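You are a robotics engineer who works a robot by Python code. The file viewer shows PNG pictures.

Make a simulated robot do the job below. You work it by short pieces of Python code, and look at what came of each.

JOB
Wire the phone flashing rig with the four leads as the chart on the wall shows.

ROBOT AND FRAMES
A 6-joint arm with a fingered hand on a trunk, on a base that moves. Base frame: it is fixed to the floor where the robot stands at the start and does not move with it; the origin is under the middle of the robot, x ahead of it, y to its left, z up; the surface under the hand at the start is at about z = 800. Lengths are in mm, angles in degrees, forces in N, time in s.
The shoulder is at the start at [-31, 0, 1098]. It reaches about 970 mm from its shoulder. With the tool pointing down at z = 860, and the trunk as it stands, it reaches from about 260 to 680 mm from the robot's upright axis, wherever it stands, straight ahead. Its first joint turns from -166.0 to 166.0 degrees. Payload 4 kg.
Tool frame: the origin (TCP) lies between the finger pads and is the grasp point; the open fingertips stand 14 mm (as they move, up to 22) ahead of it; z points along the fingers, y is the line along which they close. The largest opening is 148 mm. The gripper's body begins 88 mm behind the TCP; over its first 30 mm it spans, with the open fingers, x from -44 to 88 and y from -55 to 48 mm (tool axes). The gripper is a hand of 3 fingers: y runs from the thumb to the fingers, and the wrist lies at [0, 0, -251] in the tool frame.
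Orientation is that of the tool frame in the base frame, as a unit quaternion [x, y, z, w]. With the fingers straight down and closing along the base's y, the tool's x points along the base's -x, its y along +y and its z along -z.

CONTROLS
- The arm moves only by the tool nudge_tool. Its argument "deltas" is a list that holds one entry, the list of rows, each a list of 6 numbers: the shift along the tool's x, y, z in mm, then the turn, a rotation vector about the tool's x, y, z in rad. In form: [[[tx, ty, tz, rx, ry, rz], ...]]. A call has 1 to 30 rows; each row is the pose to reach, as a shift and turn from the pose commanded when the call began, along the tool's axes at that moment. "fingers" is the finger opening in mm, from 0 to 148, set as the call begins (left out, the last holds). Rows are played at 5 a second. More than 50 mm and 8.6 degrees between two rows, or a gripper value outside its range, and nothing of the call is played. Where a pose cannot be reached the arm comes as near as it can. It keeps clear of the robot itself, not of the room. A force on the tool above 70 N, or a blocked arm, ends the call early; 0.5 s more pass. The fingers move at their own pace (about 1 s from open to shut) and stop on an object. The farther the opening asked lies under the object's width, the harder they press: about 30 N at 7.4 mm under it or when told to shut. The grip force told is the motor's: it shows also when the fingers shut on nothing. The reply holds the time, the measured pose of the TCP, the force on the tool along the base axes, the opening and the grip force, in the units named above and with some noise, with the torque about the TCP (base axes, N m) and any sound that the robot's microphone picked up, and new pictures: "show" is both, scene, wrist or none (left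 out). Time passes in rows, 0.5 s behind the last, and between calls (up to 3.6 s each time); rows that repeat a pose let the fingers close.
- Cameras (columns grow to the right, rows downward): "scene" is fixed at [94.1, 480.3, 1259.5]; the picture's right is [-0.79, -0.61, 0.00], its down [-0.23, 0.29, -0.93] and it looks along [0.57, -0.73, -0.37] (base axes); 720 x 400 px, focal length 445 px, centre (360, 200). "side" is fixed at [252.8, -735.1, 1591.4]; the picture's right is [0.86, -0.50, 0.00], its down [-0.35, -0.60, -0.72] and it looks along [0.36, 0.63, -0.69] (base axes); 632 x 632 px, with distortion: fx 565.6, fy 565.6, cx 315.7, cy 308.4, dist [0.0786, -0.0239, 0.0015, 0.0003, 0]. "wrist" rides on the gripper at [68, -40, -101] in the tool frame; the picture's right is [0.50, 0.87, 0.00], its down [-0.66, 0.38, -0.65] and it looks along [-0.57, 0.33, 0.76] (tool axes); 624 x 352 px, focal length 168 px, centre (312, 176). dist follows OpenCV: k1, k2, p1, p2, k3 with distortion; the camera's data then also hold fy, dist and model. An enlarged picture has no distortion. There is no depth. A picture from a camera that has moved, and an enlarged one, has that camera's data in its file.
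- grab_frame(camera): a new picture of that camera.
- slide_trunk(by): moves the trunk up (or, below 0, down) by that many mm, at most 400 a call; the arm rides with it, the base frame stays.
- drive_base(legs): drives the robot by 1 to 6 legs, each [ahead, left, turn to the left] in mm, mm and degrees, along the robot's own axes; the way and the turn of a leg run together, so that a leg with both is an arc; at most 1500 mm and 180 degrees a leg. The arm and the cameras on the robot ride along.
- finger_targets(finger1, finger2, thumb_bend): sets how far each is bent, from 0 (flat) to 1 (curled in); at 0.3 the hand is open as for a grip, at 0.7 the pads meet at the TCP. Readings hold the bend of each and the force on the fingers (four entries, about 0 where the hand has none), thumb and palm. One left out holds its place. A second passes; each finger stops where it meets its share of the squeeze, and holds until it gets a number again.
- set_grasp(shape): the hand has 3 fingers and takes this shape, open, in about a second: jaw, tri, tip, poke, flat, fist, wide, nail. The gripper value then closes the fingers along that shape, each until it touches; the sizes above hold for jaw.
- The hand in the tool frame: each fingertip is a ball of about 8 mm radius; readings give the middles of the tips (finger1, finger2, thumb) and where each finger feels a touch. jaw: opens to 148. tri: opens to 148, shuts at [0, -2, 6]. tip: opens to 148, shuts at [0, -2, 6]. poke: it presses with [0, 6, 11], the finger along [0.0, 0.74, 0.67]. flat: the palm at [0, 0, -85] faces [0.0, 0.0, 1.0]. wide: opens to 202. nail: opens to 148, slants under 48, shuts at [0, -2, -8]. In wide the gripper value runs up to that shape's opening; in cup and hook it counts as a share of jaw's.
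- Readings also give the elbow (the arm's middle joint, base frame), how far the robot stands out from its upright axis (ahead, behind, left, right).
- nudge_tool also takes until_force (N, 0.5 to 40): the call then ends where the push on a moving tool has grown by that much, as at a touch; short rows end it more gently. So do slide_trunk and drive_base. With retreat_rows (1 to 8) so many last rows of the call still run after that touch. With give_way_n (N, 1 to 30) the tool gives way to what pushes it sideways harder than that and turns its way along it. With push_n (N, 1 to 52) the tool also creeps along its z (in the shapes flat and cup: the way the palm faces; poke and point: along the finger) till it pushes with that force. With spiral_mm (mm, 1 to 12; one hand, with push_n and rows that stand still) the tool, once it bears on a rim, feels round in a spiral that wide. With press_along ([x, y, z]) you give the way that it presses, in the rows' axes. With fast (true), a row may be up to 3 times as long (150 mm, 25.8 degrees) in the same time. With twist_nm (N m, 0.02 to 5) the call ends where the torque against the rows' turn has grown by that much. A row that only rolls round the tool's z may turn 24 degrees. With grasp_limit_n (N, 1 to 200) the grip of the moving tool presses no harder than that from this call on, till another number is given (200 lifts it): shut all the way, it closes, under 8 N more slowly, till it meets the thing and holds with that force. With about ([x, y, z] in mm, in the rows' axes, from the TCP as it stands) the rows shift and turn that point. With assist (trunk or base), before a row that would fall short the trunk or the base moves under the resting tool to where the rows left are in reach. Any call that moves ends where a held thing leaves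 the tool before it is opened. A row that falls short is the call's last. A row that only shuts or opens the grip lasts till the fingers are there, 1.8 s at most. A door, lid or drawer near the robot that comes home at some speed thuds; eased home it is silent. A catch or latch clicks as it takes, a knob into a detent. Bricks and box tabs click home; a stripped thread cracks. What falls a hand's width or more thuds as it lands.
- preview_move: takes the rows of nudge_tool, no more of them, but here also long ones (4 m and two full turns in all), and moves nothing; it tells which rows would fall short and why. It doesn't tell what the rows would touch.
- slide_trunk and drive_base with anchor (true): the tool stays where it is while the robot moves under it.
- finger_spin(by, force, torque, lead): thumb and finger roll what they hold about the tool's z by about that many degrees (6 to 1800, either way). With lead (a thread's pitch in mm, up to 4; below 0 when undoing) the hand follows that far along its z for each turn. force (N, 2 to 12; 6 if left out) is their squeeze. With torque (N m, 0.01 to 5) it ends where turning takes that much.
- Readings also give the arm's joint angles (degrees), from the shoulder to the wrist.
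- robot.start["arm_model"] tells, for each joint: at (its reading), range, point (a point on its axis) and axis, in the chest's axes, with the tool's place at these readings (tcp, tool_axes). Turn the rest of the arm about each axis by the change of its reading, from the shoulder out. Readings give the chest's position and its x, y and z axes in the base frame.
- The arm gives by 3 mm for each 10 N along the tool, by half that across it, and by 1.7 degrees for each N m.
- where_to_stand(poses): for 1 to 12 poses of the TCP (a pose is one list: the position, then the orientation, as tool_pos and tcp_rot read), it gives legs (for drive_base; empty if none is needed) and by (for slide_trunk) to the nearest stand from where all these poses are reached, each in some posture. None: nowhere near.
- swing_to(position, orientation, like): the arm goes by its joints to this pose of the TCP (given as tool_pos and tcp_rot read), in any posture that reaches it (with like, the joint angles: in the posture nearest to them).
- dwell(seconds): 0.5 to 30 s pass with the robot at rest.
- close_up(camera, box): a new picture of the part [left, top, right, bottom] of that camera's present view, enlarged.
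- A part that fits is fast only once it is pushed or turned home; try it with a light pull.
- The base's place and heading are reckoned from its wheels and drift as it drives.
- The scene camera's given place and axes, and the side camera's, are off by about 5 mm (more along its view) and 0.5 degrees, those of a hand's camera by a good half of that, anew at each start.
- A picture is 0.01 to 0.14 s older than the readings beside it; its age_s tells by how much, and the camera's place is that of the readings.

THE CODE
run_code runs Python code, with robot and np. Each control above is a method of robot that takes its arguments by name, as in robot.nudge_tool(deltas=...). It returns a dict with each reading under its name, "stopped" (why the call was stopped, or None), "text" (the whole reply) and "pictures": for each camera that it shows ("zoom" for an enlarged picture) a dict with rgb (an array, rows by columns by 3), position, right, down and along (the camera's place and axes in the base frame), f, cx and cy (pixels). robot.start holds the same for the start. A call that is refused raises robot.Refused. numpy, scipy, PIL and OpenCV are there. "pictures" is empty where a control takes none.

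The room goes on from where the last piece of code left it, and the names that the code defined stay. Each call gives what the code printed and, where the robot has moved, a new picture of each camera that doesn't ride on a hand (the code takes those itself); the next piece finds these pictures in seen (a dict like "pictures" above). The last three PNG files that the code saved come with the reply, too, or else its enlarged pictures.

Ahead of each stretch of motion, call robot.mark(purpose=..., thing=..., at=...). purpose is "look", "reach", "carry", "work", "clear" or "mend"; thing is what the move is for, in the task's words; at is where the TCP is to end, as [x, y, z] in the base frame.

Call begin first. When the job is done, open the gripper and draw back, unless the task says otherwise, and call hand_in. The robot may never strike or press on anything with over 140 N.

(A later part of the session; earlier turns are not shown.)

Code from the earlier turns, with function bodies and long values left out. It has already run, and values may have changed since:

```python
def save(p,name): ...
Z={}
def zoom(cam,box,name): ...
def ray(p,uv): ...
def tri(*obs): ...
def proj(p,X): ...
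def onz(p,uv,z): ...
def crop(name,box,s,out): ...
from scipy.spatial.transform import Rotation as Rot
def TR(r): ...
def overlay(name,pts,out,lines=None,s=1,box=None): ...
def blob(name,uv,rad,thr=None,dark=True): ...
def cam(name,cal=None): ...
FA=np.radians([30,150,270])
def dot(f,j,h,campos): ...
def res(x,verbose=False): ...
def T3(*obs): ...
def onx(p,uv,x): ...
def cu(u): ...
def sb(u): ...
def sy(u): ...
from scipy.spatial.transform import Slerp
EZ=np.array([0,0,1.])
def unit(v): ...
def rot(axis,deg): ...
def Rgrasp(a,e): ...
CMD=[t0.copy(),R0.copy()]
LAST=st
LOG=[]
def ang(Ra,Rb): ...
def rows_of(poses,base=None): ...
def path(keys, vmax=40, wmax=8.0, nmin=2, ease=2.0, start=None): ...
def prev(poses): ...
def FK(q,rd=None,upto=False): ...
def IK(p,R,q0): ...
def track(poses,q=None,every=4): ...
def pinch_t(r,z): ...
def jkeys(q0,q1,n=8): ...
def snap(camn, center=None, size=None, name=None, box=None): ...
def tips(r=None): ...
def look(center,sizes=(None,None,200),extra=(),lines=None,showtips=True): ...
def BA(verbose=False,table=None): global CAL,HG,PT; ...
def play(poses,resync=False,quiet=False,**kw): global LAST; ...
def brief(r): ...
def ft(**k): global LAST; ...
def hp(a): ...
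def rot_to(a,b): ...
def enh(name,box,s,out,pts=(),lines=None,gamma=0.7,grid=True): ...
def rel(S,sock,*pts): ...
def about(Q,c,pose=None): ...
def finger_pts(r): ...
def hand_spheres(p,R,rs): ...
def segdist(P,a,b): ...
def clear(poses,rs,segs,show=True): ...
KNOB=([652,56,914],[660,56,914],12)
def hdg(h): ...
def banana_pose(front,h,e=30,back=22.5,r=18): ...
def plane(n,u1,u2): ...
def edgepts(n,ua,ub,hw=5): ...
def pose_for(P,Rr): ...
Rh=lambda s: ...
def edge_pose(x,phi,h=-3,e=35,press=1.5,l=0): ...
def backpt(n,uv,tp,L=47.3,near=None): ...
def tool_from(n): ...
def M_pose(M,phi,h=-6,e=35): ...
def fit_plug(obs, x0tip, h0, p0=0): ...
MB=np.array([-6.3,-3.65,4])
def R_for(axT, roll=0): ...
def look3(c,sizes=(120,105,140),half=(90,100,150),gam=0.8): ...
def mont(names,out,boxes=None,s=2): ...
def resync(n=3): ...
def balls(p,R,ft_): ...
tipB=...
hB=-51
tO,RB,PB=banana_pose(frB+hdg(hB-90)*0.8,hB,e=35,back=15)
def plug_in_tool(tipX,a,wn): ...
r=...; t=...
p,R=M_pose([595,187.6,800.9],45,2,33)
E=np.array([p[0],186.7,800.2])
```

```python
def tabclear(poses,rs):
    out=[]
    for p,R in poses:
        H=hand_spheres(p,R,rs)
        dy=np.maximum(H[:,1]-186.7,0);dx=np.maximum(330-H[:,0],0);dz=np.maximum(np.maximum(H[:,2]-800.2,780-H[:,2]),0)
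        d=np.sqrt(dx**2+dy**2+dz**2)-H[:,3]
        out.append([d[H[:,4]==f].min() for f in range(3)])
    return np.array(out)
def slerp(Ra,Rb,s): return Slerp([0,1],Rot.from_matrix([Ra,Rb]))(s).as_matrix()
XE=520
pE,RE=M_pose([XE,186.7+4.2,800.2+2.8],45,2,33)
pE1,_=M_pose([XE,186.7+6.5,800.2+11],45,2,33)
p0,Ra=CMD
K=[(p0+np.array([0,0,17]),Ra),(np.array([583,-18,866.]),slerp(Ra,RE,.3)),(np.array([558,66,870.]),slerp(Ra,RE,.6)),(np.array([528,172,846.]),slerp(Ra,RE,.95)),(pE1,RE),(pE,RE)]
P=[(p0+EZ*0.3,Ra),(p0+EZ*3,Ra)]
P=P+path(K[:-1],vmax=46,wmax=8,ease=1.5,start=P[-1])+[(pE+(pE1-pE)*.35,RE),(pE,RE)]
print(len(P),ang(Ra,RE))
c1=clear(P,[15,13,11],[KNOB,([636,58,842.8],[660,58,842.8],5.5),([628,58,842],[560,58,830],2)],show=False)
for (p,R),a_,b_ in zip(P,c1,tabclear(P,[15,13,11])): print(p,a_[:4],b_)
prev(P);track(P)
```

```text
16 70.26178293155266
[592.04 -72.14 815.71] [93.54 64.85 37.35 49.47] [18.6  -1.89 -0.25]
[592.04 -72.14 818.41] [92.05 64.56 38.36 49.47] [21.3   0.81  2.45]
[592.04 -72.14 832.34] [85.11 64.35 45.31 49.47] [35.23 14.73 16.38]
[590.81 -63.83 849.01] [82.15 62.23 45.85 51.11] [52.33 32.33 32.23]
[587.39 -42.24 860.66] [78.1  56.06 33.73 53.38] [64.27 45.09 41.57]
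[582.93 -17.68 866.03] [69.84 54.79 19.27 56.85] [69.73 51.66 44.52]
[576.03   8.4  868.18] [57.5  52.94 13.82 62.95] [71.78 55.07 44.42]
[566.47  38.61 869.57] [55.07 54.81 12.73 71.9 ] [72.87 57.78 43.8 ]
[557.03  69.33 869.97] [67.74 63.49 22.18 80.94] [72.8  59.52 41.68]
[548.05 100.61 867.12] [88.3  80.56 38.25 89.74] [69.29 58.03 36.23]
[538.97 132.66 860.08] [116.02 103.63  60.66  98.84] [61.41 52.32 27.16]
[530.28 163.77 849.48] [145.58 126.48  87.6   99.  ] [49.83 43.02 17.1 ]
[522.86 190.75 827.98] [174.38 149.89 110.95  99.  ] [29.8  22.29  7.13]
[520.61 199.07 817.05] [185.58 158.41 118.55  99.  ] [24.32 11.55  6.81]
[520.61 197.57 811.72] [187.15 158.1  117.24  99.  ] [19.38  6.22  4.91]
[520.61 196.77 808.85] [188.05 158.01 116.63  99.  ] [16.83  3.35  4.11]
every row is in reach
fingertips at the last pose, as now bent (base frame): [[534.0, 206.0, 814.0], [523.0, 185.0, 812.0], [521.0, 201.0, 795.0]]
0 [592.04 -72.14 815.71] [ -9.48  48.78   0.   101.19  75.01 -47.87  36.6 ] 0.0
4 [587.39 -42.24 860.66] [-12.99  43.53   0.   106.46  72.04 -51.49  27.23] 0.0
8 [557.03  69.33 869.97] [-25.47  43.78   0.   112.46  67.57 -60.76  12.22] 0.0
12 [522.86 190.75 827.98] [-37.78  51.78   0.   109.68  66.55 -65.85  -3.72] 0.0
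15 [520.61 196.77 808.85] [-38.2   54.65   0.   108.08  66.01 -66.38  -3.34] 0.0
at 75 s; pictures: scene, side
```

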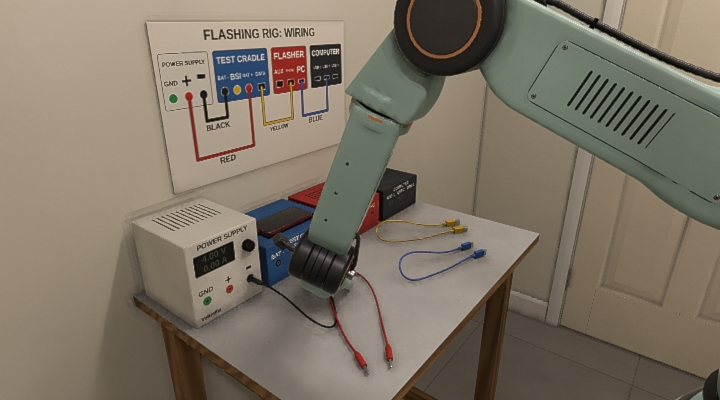

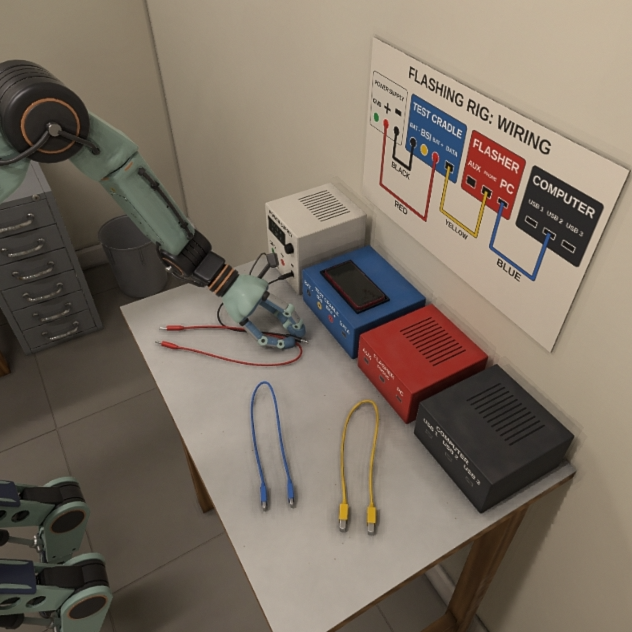

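```python
K=[(p0+np.array([0,0,17]),slerp(Ra,RE,.04)),(np.array([583,-18,866.]),slerp(Ra,RE,.27)),(np.array([558,66,870.]),slerp(Ra,RE,.53)),(np.array([528,172,846.]),slerp(Ra,RE,.86)),(pE1,slerp(Ra,RE,.98))]
P=[(p0,Ra),(p0+EZ*0.8,Ra),(p0+EZ*5,Ra)]
P=P+path(K,vmax=48,wmax=8.3,ease=1.0,start=P[-1])+[(pE+(pE1-pE)*.25,RE),(pE,RE)]
print(len(P),tabclear(P,[15,13,11])[-5:])
robot.mark(purpose='carry',thing='black lead, free plug, to the table edge for a firm three-finger grip',at=list(map(float,pE)))
r=play(P)
def state(r=None,E=None):
    r=r or LAST;t,R=TR(r);B=balls(t,R,r['fingertips'])
    E=np.array([t[0],186.7,800.2]) if E is None else E
    print('M',(t+R@MB-E),'balls',[b-E for b in B],'touch',[None if c is None else t+R@np.array(c)-E for c in r.get('touch',[])])
state()
ns=look3(np.array([XE+5,187,805.]),sizes=(120,105,150),half=(110,130,170))
```

```text
15 [[52.47 43.34 20.1 ]
 [33.69 26.12  9.88]
 [24.27 11.31  7.03]
 [18.64  5.4   4.68]
 [16.83  3.35  4.11]]
t 76.1 stopped stopped in row 5: the held thing left the tool; the commanded pose is now the measured one pos [591.7 -69.7 820.2] err [0. 0. 0.] angerr 0.00 F [-0.6, -0.3, -0.8] T [0.01, -0.01, 0.0] w 9.4 ff 0.1 [0.1, 0.1, 0.0, 0.0, 0.0, 0.0] bend [0.66, 0.65, 0.67] tips [[13.2, 8.0, 6.0], [-12.9, 10.0, 6.2], [0.7, -12.4, 5.3]] q [-9.8, 48.1, 0.0, 101.2, 76.3, -47.9, 35.1]
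M [  -0.39 -255.54   11.75] balls [array([   7.85, -267.14,   31.91]), array([ -13.31, -266.3 ,   11.28]), array([   9.45, -247.39,   13.04])] touch []
Traceback (most recent call last):
  File "code92", line 12, in <module>
    ns=look3(np.array([XE+5,187,805.]),sizes=(120,105,150),half=(110,130,170))
  File "code68", line 12, in look3
    enh(n,box,5 if h<=100 else 3 if h<=170 else 2,o+'.png',gamma=gam)
    ~~~^^^^^^^^^^^^^^^^^^^^^^^^^^^^^^^^^^^^^^^^^^^^^^^^^^^^^^^^^^^^^^
  File "code32", line 4, in enh
    lo,hi=np.percentile(a,[0.5,99.7]);a=np.clip((a-lo)/(hi-lo),0,1)**gamma*255
          ~~~~~~~~~~~~~^^^^^^^^^^^^^^
IndexError: index -1 is out of bounds for axis 0 with size 0
at 76 s; pictures: scene, side, a.png, b.png
```

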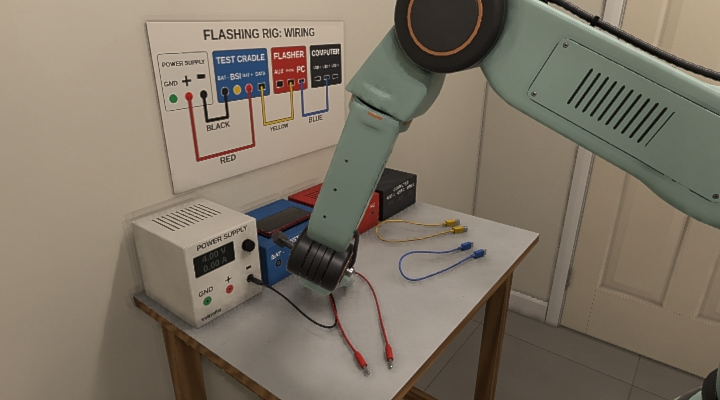

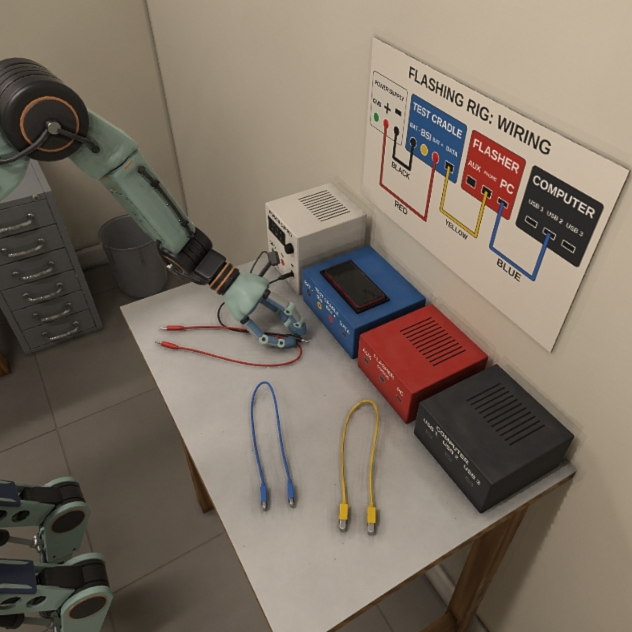

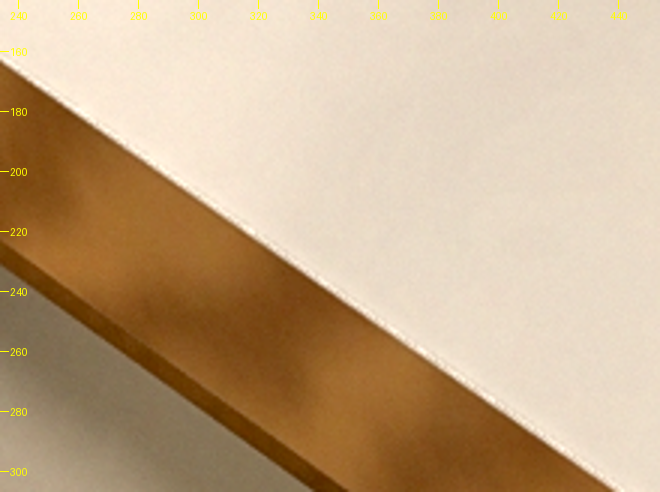

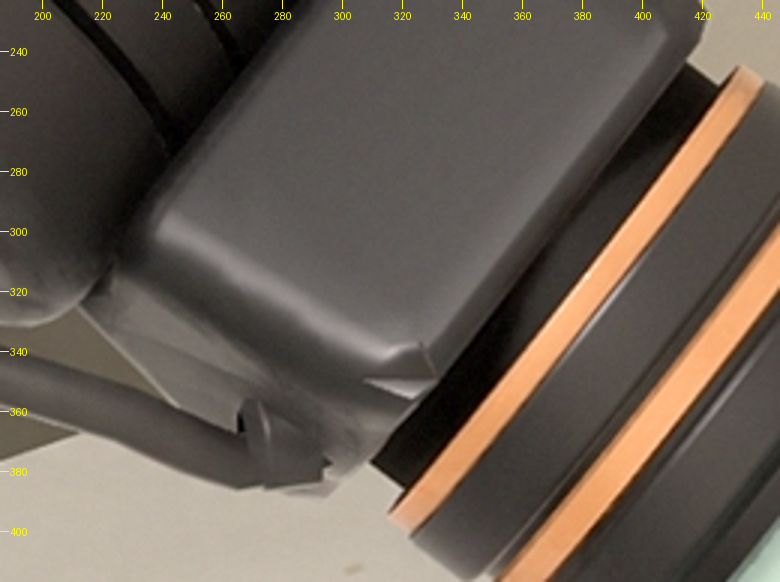

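```python
print(LAST['text'])
ns=look3(PB,sizes=(120,105,150),half=(110,130,170))
s_,w_=ns[1],ns[2]
```

```text
time: 76.1
tool_pos: [591.7, -69.7, 820.2]
tcp_rot: [0.871, -0.168, 0.358, 0.29]
ft_force: [-0.6, -0.3, -0.8]
wrist_torque: [0.01, -0.01, 0.0]
gripper_width: 9.4
finger_force: 0.1
shape: fingers
bend: [0.66, 0.65, 0.67]
finger forces: [0.1, 0.1, 0.0, 0.0, 0.0, 0.0]
fingertips: [[13.2, 8.0, 6.0], [-12.9, 10.0, 6.2], [0.7, -12.4, 5.3]]
joint angles: [-9.8, 48.1, 0.0, 101.2, 76.3, -47.9, 35.1]
elbow: [296.9, 51.6, 1269.6]
joints allow a turn about the tool's z of: [130.0, -200.0]
trunk travel left (down, up): [-250.0, 67.0]
robot x, y, heading: [1.6, 1.9, -0.0]
stands out: [624.0, 292.0, 357.0, 260.0]
chest position: [-59.5, -0.3, 1103.3]
chest axes: [[0.988, 0.0, -0.1546], [0.0, 1.0, 0.0], [0.1546, 0.0, 0.988]]
stopped in row 5: the held thing left the tool; the commanded pose is now the measured one
['scene133', 'side134', 'wrist135'] [592.52 -71.3  821.62]
at 76 s; pictures: a.png, b.png, c.png
```

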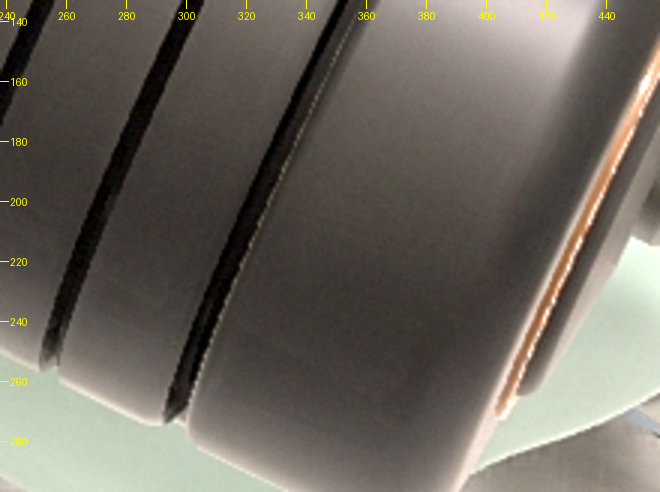

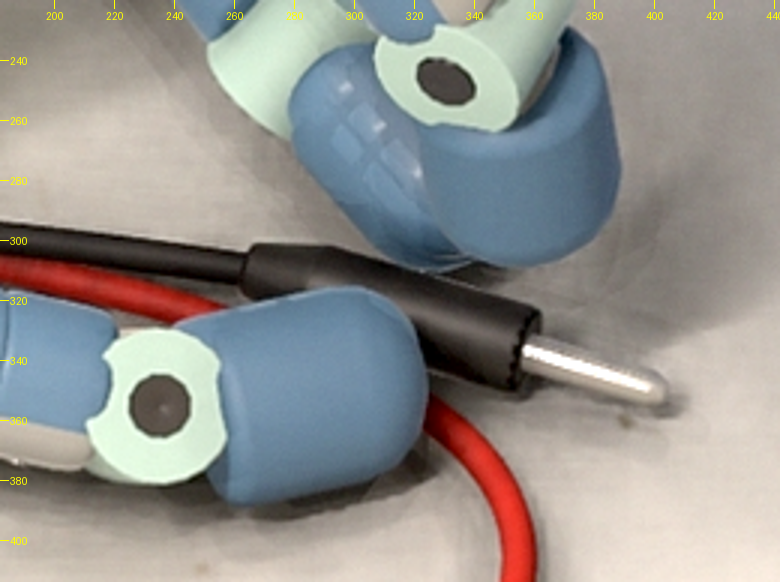

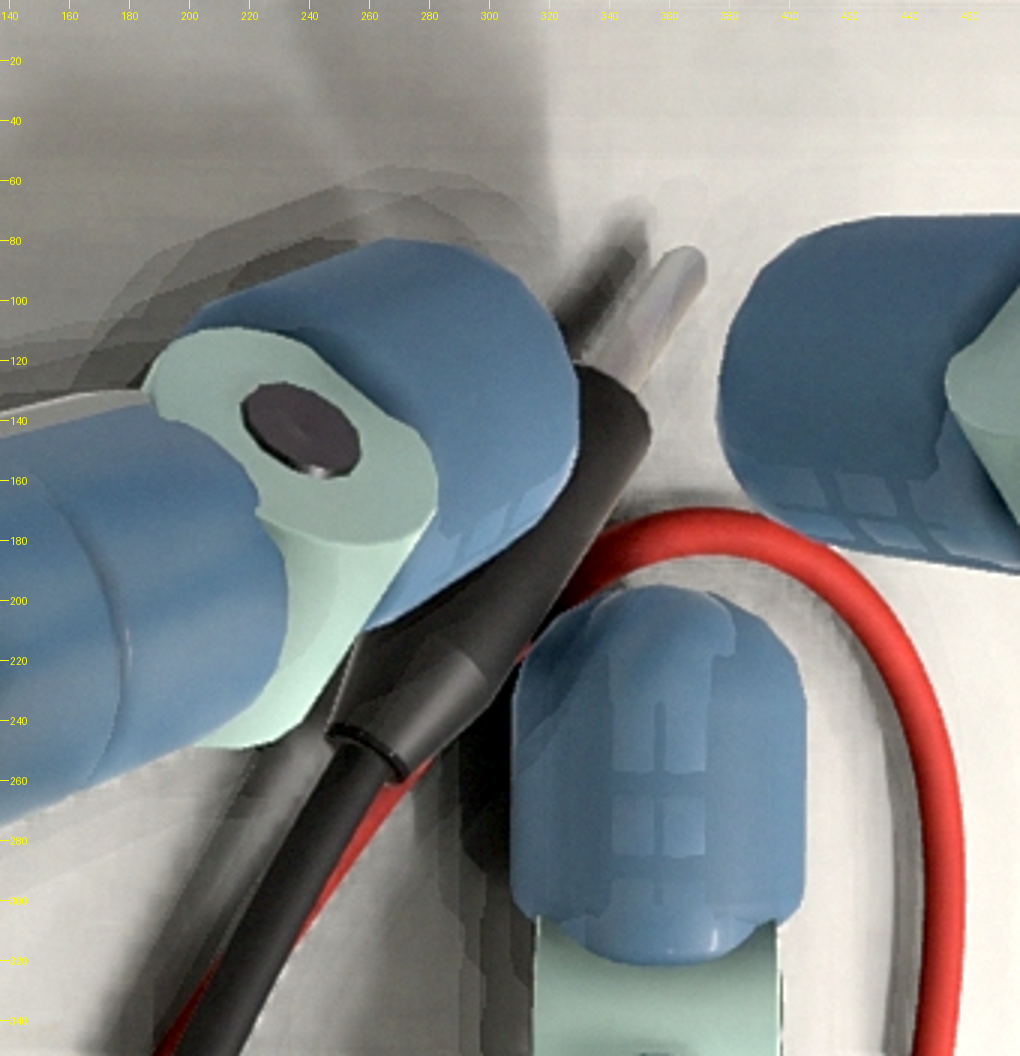

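```python
tp,a=fit_plug([(s_,(404.5,350.5),0),(s_,(357,336.5),15),(s_,(265,311),47.3)],tipB,hB) if False else (None,None)
cw=cam(w_);p,R=tool_from(w_)
for zt in (806,807.5):
    T_=onz(cw,(368,83),806);Bk=onz(cw,(259.5,251),zt);a=unit(T_-Bk);print(T_,Bk,hp(a),np.linalg.norm(T_-Bk))
    for b in balls(p,R,LAST['fingertips']):
        d=b-(T_-15*a);print('  along %.1f right %.1f up %.1f'%(d@a,d@hdg(hp(a)[0]-90),d[2]-a[2]*(d@a)))
cs=cam(s_);print(onz(cs,(404.5,350.5),806),onz(cs,(265,311),807.5))
```

```text
[612.5  -95.04 806.  ] [582.02 -60.77 806.  ] [-48.34   0.  ] 45.8622118322745
  along -2.8 right 0.4 up 27.5
  along -17.5 right 15.7 up 6.9
  along -16.5 right -13.9 up 8.7
[612.5  -95.04 806.  ] [582.38 -59.68 807.5 ] [-49.57  -1.85] 46.468859209373186
  along -3.6 right 0.8 up 26.9
  along -17.4 right 16.4 up 5.8
  along -17.0 right -13.2 up 7.6
[611.65 -96.05 806.  ] [581.16 -59.96 807.5 ]
at 76 s; pictures: none, as the robot has not moved
```

```python
robot.mark(purpose='mend',thing='black lead, free plug: pinch it again',at=[592.5,-70,817.5])
c0=CMD[0].copy()
r=play([(c0+hdg(40)*0.9-EZ*1.8,RB),(c0+hdg(40)*1.0-EZ*3.2,RB)],grasp_limit_n=8)
E0=np.array([0,0,800.2]);state(E=E0)
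r=ft(finger2=0.8,thumb_bend=0.8);state(E=E0)
ns=look3(PB,sizes=(120,105,150),half=(110,130,170))
```

```text
t 76.8 stopped None pos [593.5 -67.2 817.4] err [1.03 1.86 0.4 ] angerr 0.12 F [0.6, -0.5, 0.7] T [0.0, -0.02, 0.01] w 9.4 ff 0.1 [0.1, 0.0, 0.0, 0.0, 0.0, 0.0] bend [0.66, 0.65, 0.67] tips [[13.2, 8.0, 6.0], [-12.9, 10.0, 6.2], [0.7, -12.4, 5.3]] q [-9.8, 48.4, 0.0, 101.2, 75.6, -47.9, 36.2]
M [593.17 -66.3    8.95] balls [array([601.26, -78.  ,  29.12]), array([580.26, -77.06,   8.32]), array([603.  , -58.15,  10.36])] touch []
t 77.8 stopped None pos [593.4 -67.3 817.5] err [0.93 1.76 0.5 ] angerr 0.19 F [0.2, -0.6, 0.9] T [-0.02, -0.02, -0.03] w 1.4 ff 0.1 [0.0, 0.0, 0.1, 0.1, 0.1, 0.1] bend [0.66, 0.69, 0.72] tips [[13.2, 8.0, 6.0], [-10.5, 5.7, 3.7], [-0.1, -1.1, 0.3]] q [-9.8, 48.4, 0.0, 101.2, 75.6, -47.9, 36.2]
  extra {'mean force': [-0.04, 0.02, 0.51]}
[array([601.57, -78.44, 826.64]), array([585.32, -73.09, 809.91]), array([594.04, -66.62, 816.84])]
M [593.05 -66.39   9.05] balls [array([601.18, -78.12,  29.19]), array([582.6 , -72.5 ,   9.96]), array([594.09, -63.84,  16.94])] touch []
['scene136', 'side137', 'wrist138'] [592.34 -71.53 818.96]
at 78 s; pictures: scene, side, a.png, b.png, c.png
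```

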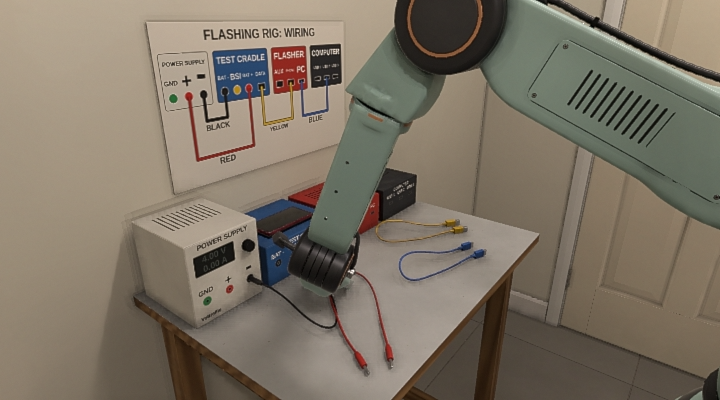

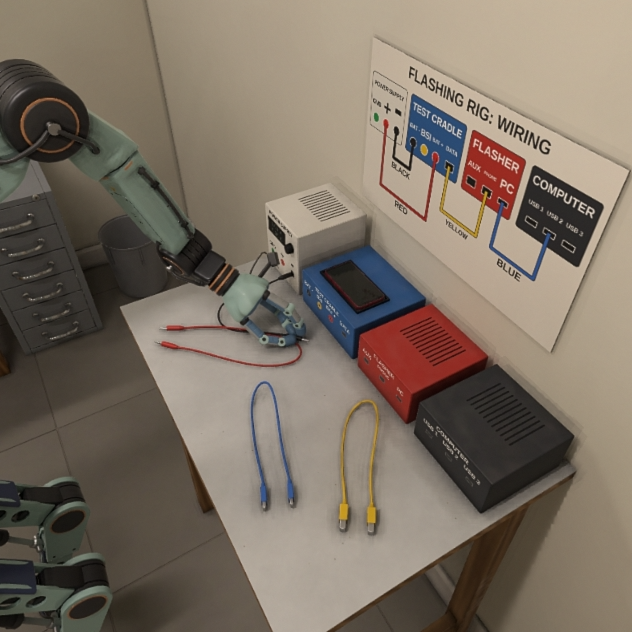

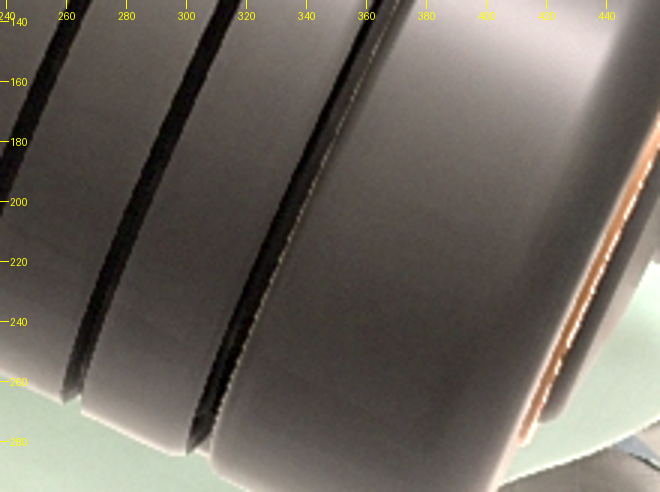

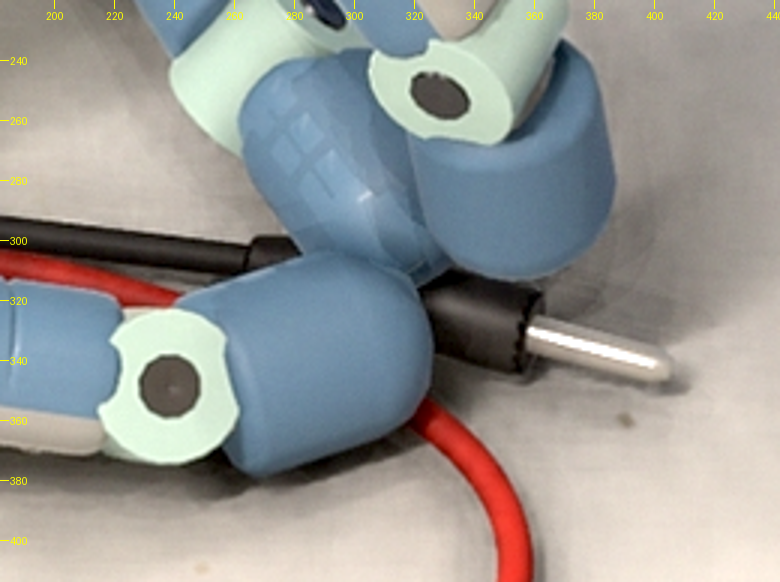

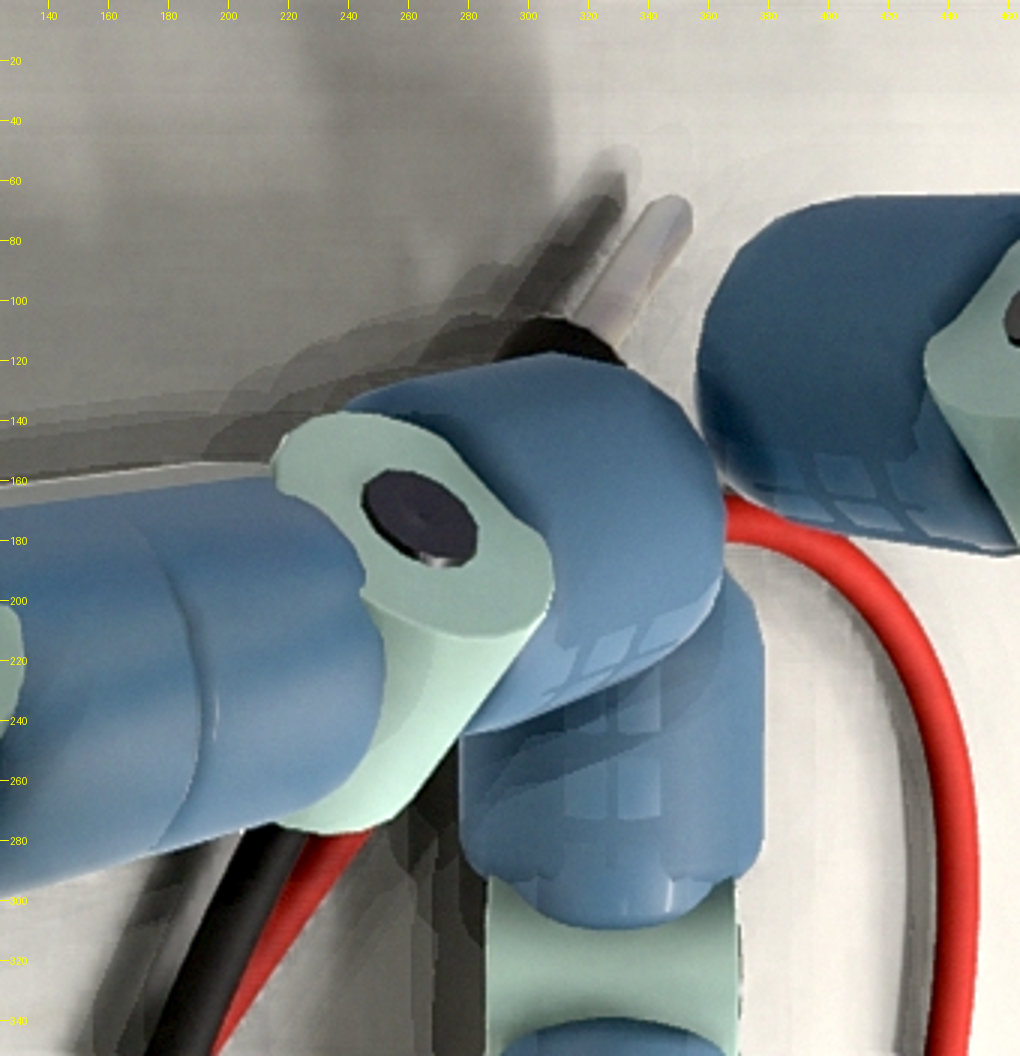

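```python
robot.mark(purpose='mend',thing='black lead, free plug: take the nail shape to get under it',at=[588,-68,853])
r=play(path([(CMD[0]+np.array([-4,0,37]),RB)],vmax=20,ease=1.5))
r=robot.set_grasp(shape='nail');LAST=r;LOG.append(r);brief(r)
r=play(path([(CMD[0]+np.array([2,0,-6]),RB),(CMD[0]+np.array([4,0,-14]),RB)],vmax=5,ease=1.5),fingers=20)
print(r['text'])
p,R=TR(r)
n1=snap('side',p+R@np.array([0,0,-20]),105);n2=snap('wrist');n3=snap('wrist',p,260)
H,W=Z[n1]['rgb'].shape[:2];enh(n1,(0,0,W,H),2,'a.png',pts=tips());H,W=Z[n2]['rgb'].shape[:2];enh(n2,(0,0,W,H),2,'b.png',pts=tips());enh(n3,(0,0,W,H),2,'c.png',pts=tips());print(n1,n2,n3)
```

```text
t 78.9 stopped None pos [588.5 -68.6 854.3] err [0.03 0.46 0.3 ] angerr 0.25 F [-0.5, -0.2, -0.3] T [0.0, -0.04, -0.02] w 1.7 ff 0.1 [0.0, 0.1, 0.0, 0.0, 0.0, 0.0] bend [0.66, 0.69, 0.72] tips [[13.2, 8.0, 6.0], [-10.5, 5.7, 3.7], [-0.1, -1.1, 0.3]] q [-9.9, 43.3, 0.0, 103.8, 77.9, -47.4, 32.9]
t 79.8 stopped None pos [588.8 -68.5 854.1] err [0.33 0.56 0.1 ] angerr 0.31 F [-0.2, -0.4, -0.1] T [-0.03, -0.01, 0.0] w 140.5 ff 0.0 [0.1, 0.1, 0.0, 0.0, 0.0, 0.0] bend [0.31, 0.31, 0.32] tips [[70.1, 39.1, 7.4], [-69.2, 39.8, 6.8], [-0.8, -79.2, 6.3]] q [-10.0, 43.3, 0.0, 103.8, 78.0, -47.4, 32.9]
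t 81.4 stopped None pos [593.6 -69.4 841.7] err [ 1.13 -0.34  1.7 ] angerr 0.31 F [0.4, 0.7, 0.2] T [0.02, -0.01, 0.0] w 65.9 ff 0.1 [0.1, 0.0, 0.0, 0.0, 0.0, 0.0] bend [0.59, 0.6, 0.49] tips [[29.3, 16.0, -5.7], [-27.8, 15.2, -4.6], [-0.2, -46.5, 6.3]] q [-9.9, 45.4, 0.0, 102.4, 77.3, -47.5, 33.8]
time: 81.4
tool_pos: [593.6, -69.4, 841.7]
tcp_rot: [0.87, -0.171, 0.363, 0.287]
ft_force: [0.4, 0.7, 0.2]
wrist_torque: [0.02, -0.01, 0.0]
gripper_width: 65.9
finger_force: 0.1
shape: nail
bend: [0.59, 0.6, 0.49]
finger forces: [0.1, 0.0, 0.0, 0.0, 0.0, 0.0]
fingertips: [[29.3, 16.0, -5.7], [-27.8, 15.2, -4.6], [-0.2, -46.5, 6.3]]
joint angles: [-9.9, 45.4, 0.0, 102.4, 77.3, -47.5, 33.8]
elbow: [292.9, 51.5, 1284.3]
joints allow a turn about the tool's z of: [130.0, -200.0]
trunk travel left (down, up): [-250.0, 67.0]
robot x, y, heading: [1.5, 1.9, -0.0]
stands out: [633.0, 293.0, 357.0, 260.0]
chest position: [-61.1, -0.1, 1103.5]
chest axes: [[0.988, 0.0, -0.1542], [0.0, 1.0, 0.0], [0.1542, 0.0, 0.988]]
side139 wrist140 wrist141
at 82 s; pictures: scene, side, a.png, b.png, c.png
```

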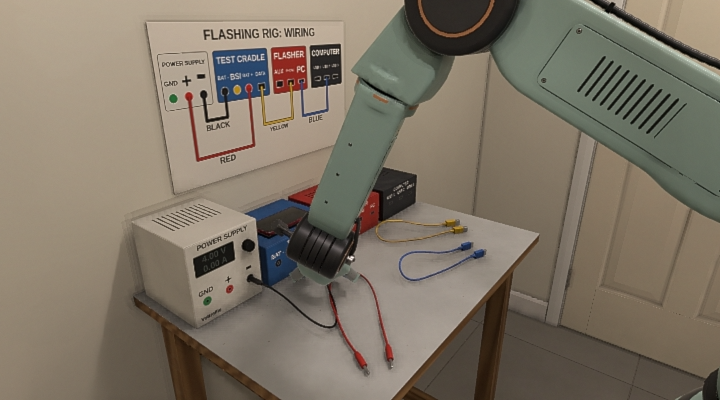

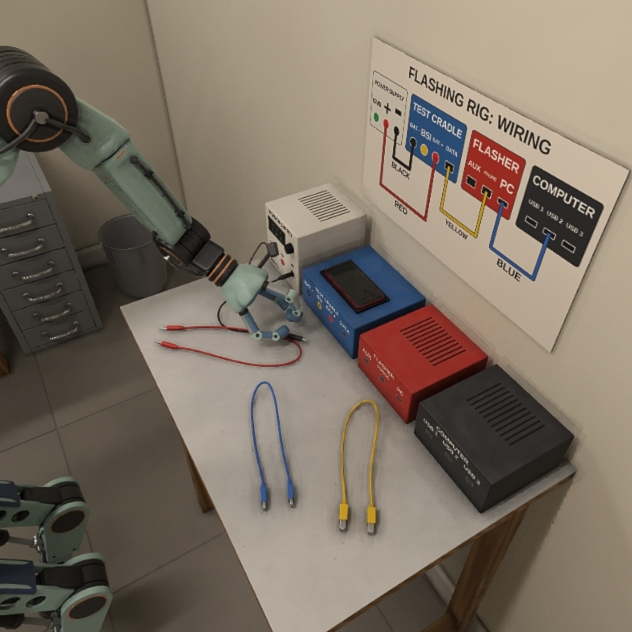

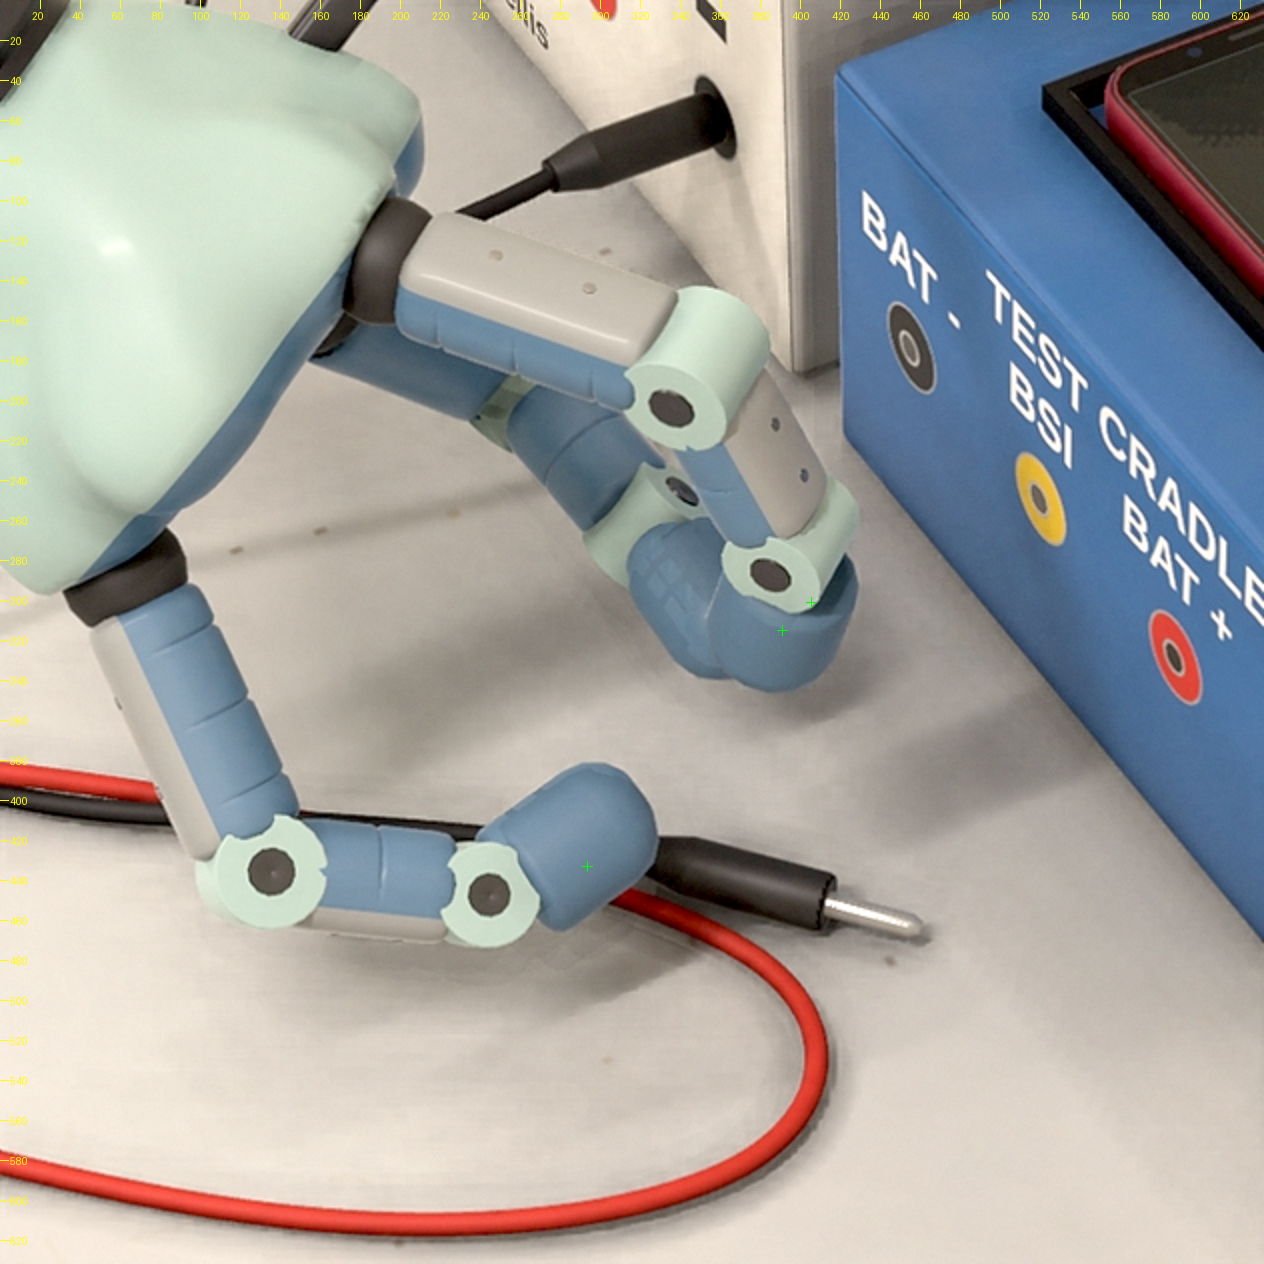

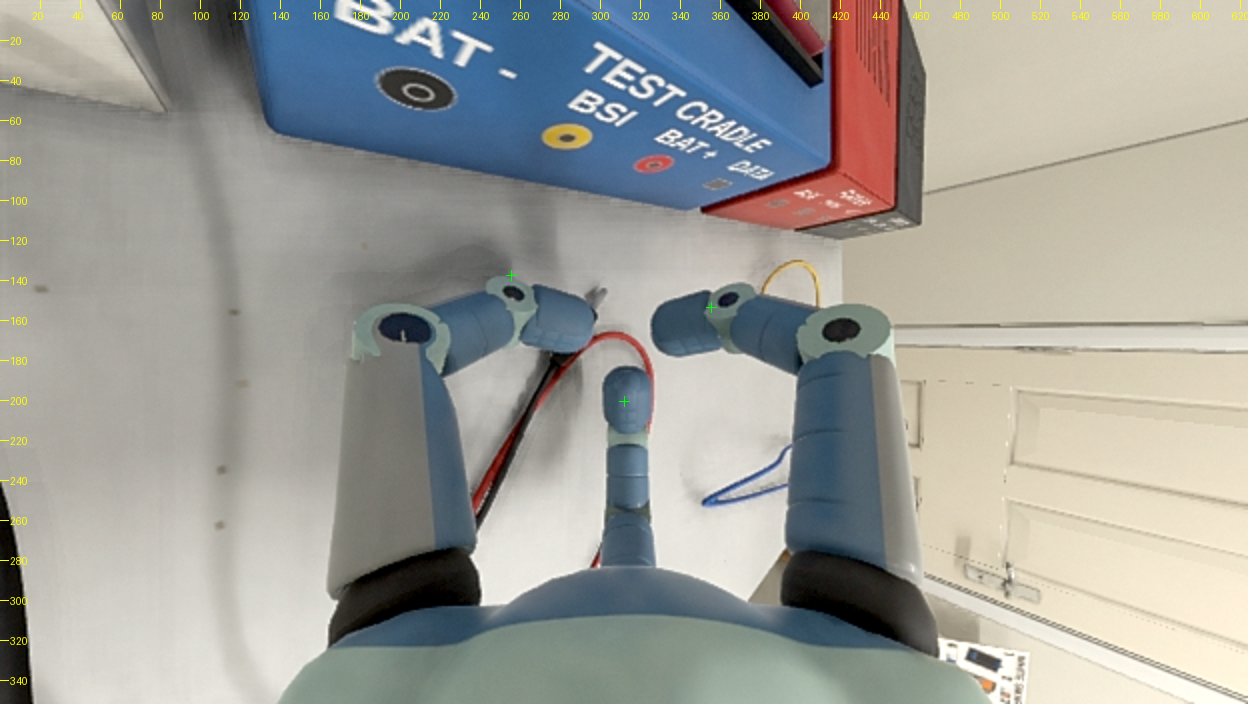

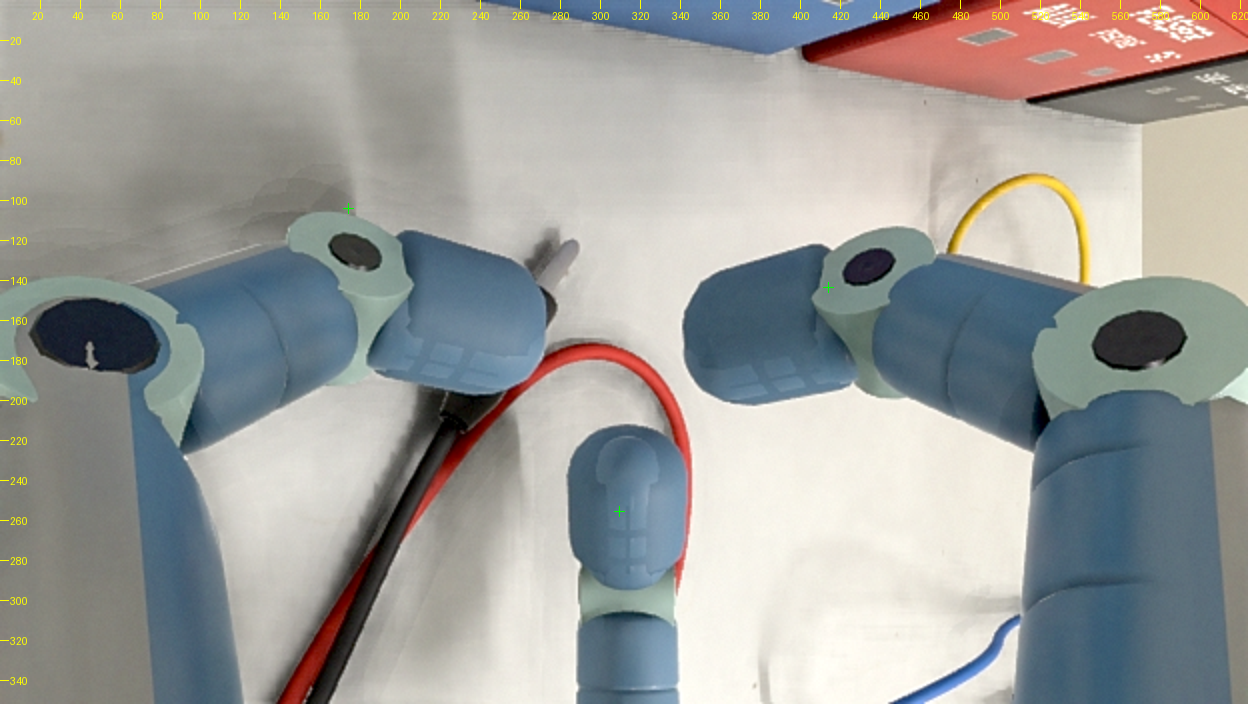

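```python
rr=robot.grab_frame(camera='wrist');print(rr['text']);print([k for k in rr])
p,R=tool_from('wrist141');print(p,CMD[0])
def fplane(n,uv,f,off,pR=None):
    p,R=pR or tool_from(n);o,d=ray(cam(n),uv);o=R.T@(o-p);d=R.T@d
    e=np.array([np.cos(FA[f]),np.sin(FA[f]),0]);tn=np.cross(EZ,e)
    sgn=np.sign(o@tn);s=(sgn*off-o@tn)/(d@tn);X=o+s*d;return np.array([X@e,X[2]])
for off in (8,9):
    print('f1 distal',fplane('wrist141',(434,133),0,off),'knuckle',fplane('wrist141',(569,170),0,off))
    print('th distal',fplane('wrist141',(177.5,125),2,off),'knuckle',fplane('wrist141',(47,167),2,off))
    print('f2 distal',fplane('side139',(244.5,447),1,off,(p,R)),'knuckle',fplane('side139',(135.5,436),1,off,(p,R)))
print('f2 tip end',fplane('side139',(318,390),1,0,(p,R)),'ctr',fplane('side139',(296,414),1,0,(p,R)))
print('f1 tip end',fplane('wrist141',(342,166),0,0),'ctr',fplane('wrist141',(377,166),0,0),'th',fplane('wrist141',(272,166),2,0),fplane('wrist141',(238,163),2,0))
# the same for the jaw shape, w=22
print('jaw f1 distal',fplane('wrist123',(530,108),0,8),'th distal',fplane('wrist123',(248,137),2,8), 'tip end',fplane('wrist123',(420,125),0,0))
```

```text
taken
['stopped', 'text', 'taken', 'pictures']
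[592.53 -70.36 841.66] [592.47 -69.06 840.  ]
f1 distal [ 39.21 -13.17] knuckle [ 58.25 -41.19]
th distal [ 44.21 -13.14] knuckle [ 61.15 -41.87]
f2 distal [ 44.18 -16.28] knuckle [ 61.33 -45.37]
f1 distal [ 39.22 -14.56] knuckle [ 57.96 -42.14]
th distal [ 44.16 -14.56] knuckle [ 60.83 -42.82]
f2 distal [ 44.3  -16.46] knuckle [ 61.43 -45.52]
f2 tip end [15.41 -6.61] ctr [25.5  -7.82]
f1 tip end [10.01  1.97] ctr [21.04 -5.48] th [15.05 -1.33] [25.45 -6.87]
jaw f1 distal [34.99 -7.3 ] th distal [ 30.41 -12.66] tip end [10.9  16.78]
at 82 s; pictures: none, as the robot has not moved
```

```python
cs=cam('side139');T_=onz(cs,(461,464.5),805.8);F_=onz(cs,(412.5,451),805.9);print(T_,F_,hp(T_-F_))
cw=cam('wrist141');Tw=onz(cw,(287,121),805.8);Bw=onz(cw,(228,212),806.5);print(Tw,Bw,hp(Tw-Bw),np.linalg.norm(Tw-Bw))
def finger_pts_n(r):
    t=np.array([r,-6.-(18-r)*0.2]);d=np.array([-np.sin(np.radians(68)),np.cos(np.radians(68))])
    dj=t-26*d;return [(40,-85),(60-(18-r)*0.45,-43.5),tuple(dj),tuple(t-2.8*d)]
def nail_geo(p,R,ft_,s=68):
    out=[]
    for f,m in enumerate(ft_):
        e=np.array([np.cos(FA[f]),np.sin(FA[f]),0]);tn=np.cross(EZ,e);d=-np.sin(np.radians(s))*e+np.cos(np.radians(s))*EZ;n=np.cos(np.radians(s))*e+np.sin(np.radians(s))*EZ
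        c=np.array(m,float)-2.8*d
        out.append(dict(ball=p+R@c,joint=p+R@(c-23.2*d),c1=p+R@(c+8.3*d+7.7*n+5*tn),c2=p+R@(c+8.3*d+7.7*n-5*tn)))
    return out
def nom(w,z=None): r_=(w+16)/2;return [r_*np.array([np.cos(f),np.sin(f),0])+(z if z is not None else -6-(18-r_)*.2)*EZ for f in FA]
def nail_pose(front,h,e,back,w,left=0,zc=811):
    # the pair's ball centres straddle the plug, 'back' behind the barrel's front
    R=Rgrasp(hdg(h),e);g=nail_geo(np.zeros(3),R,nom(w));mid=(g[1]['ball']+g[2]['ball'])/2
    P=np.array(front,float)-hdg(h)*back+hdg(h+90)*left;P[2]=zc
    return P-mid,R,P
hB=-51;frB=(F_+Tw-15*hdg(hB))/2
tO,RB,PB=nail_pose(frB,hB,52,20.5,17,left=1.3);print(frB,tO)
for g in nail_geo(tO,RB,nom(17)): print({k:np.round([(v-frB)@hdg(hB),(v-frB)@hdg(hB+90),v[2]-800.2],1).tolist() for k,v in g.items()})
robot.mark(purpose='reach',thing='black lead, free plug',at=list(map(float,tO)))
r=play(path([(tO+EZ*13,RB)],vmax=12,wmax=6,ease=1.5),fingers=17)
ns=look3(PB,sizes=(120,105,170),half=(110,130,190))
```

```text
[613.67 -93.94 805.8 ] [603.27 -81.19 805.9 ] [-50.79  -0.35]
[614.24 -92.39 805.8 ] [582.7  -58.71 806.5 ] [-46.88  -0.87] 46.140888833478186
[604.03 -80.96 805.85] [599.72 -73.58 811.09]
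{'ball': [2.1, 1.3, 28.4], 'joint': [13.7, 1.3, 48.5], 'c1': [4.6, -3.7, 17.4], 'c2': [4.6, 6.3, 17.4]}
{'ball': [-20.5, -15.2, 10.8], 'joint': [-34.3, -33.9, 11.0], 'c1': [-15.7, -8.6, 1.5], 'c2': [-8.9, -13.6, 6.9]}
{'ball': [-20.5, 17.8, 10.8], 'joint': [-34.3, 36.5, 11.0], 'c1': [-8.9, 16.2, 6.9], 'c2': [-15.7, 11.2, 1.5]}
t 83.6 stopped None pos [601.  -73.5 825.8] err [1.28 0.08 1.71] angerr 0.25 F [-0.2, 0.4, 0.1] T [-0.02, -0.02, -0.01] w 17.8 ff 0.1 [0.1, 0.0, 0.0, 0.0, 0.0, 0.0] bend [0.71, 0.71, 0.59] tips [[13.2, 8.0, -8.8], [-14.3, 7.1, -8.7], [-0.3, -17.3, -8.1]] q [-4.9, 43.6, 0.0, 95.4, 103.0, -32.1, 3.8]
['scene142', 'side143', 'wrist144'] [600.29 -75.46 826.88]
at 84 s; pictures: scene, side, a.png, b.png, c.png
```

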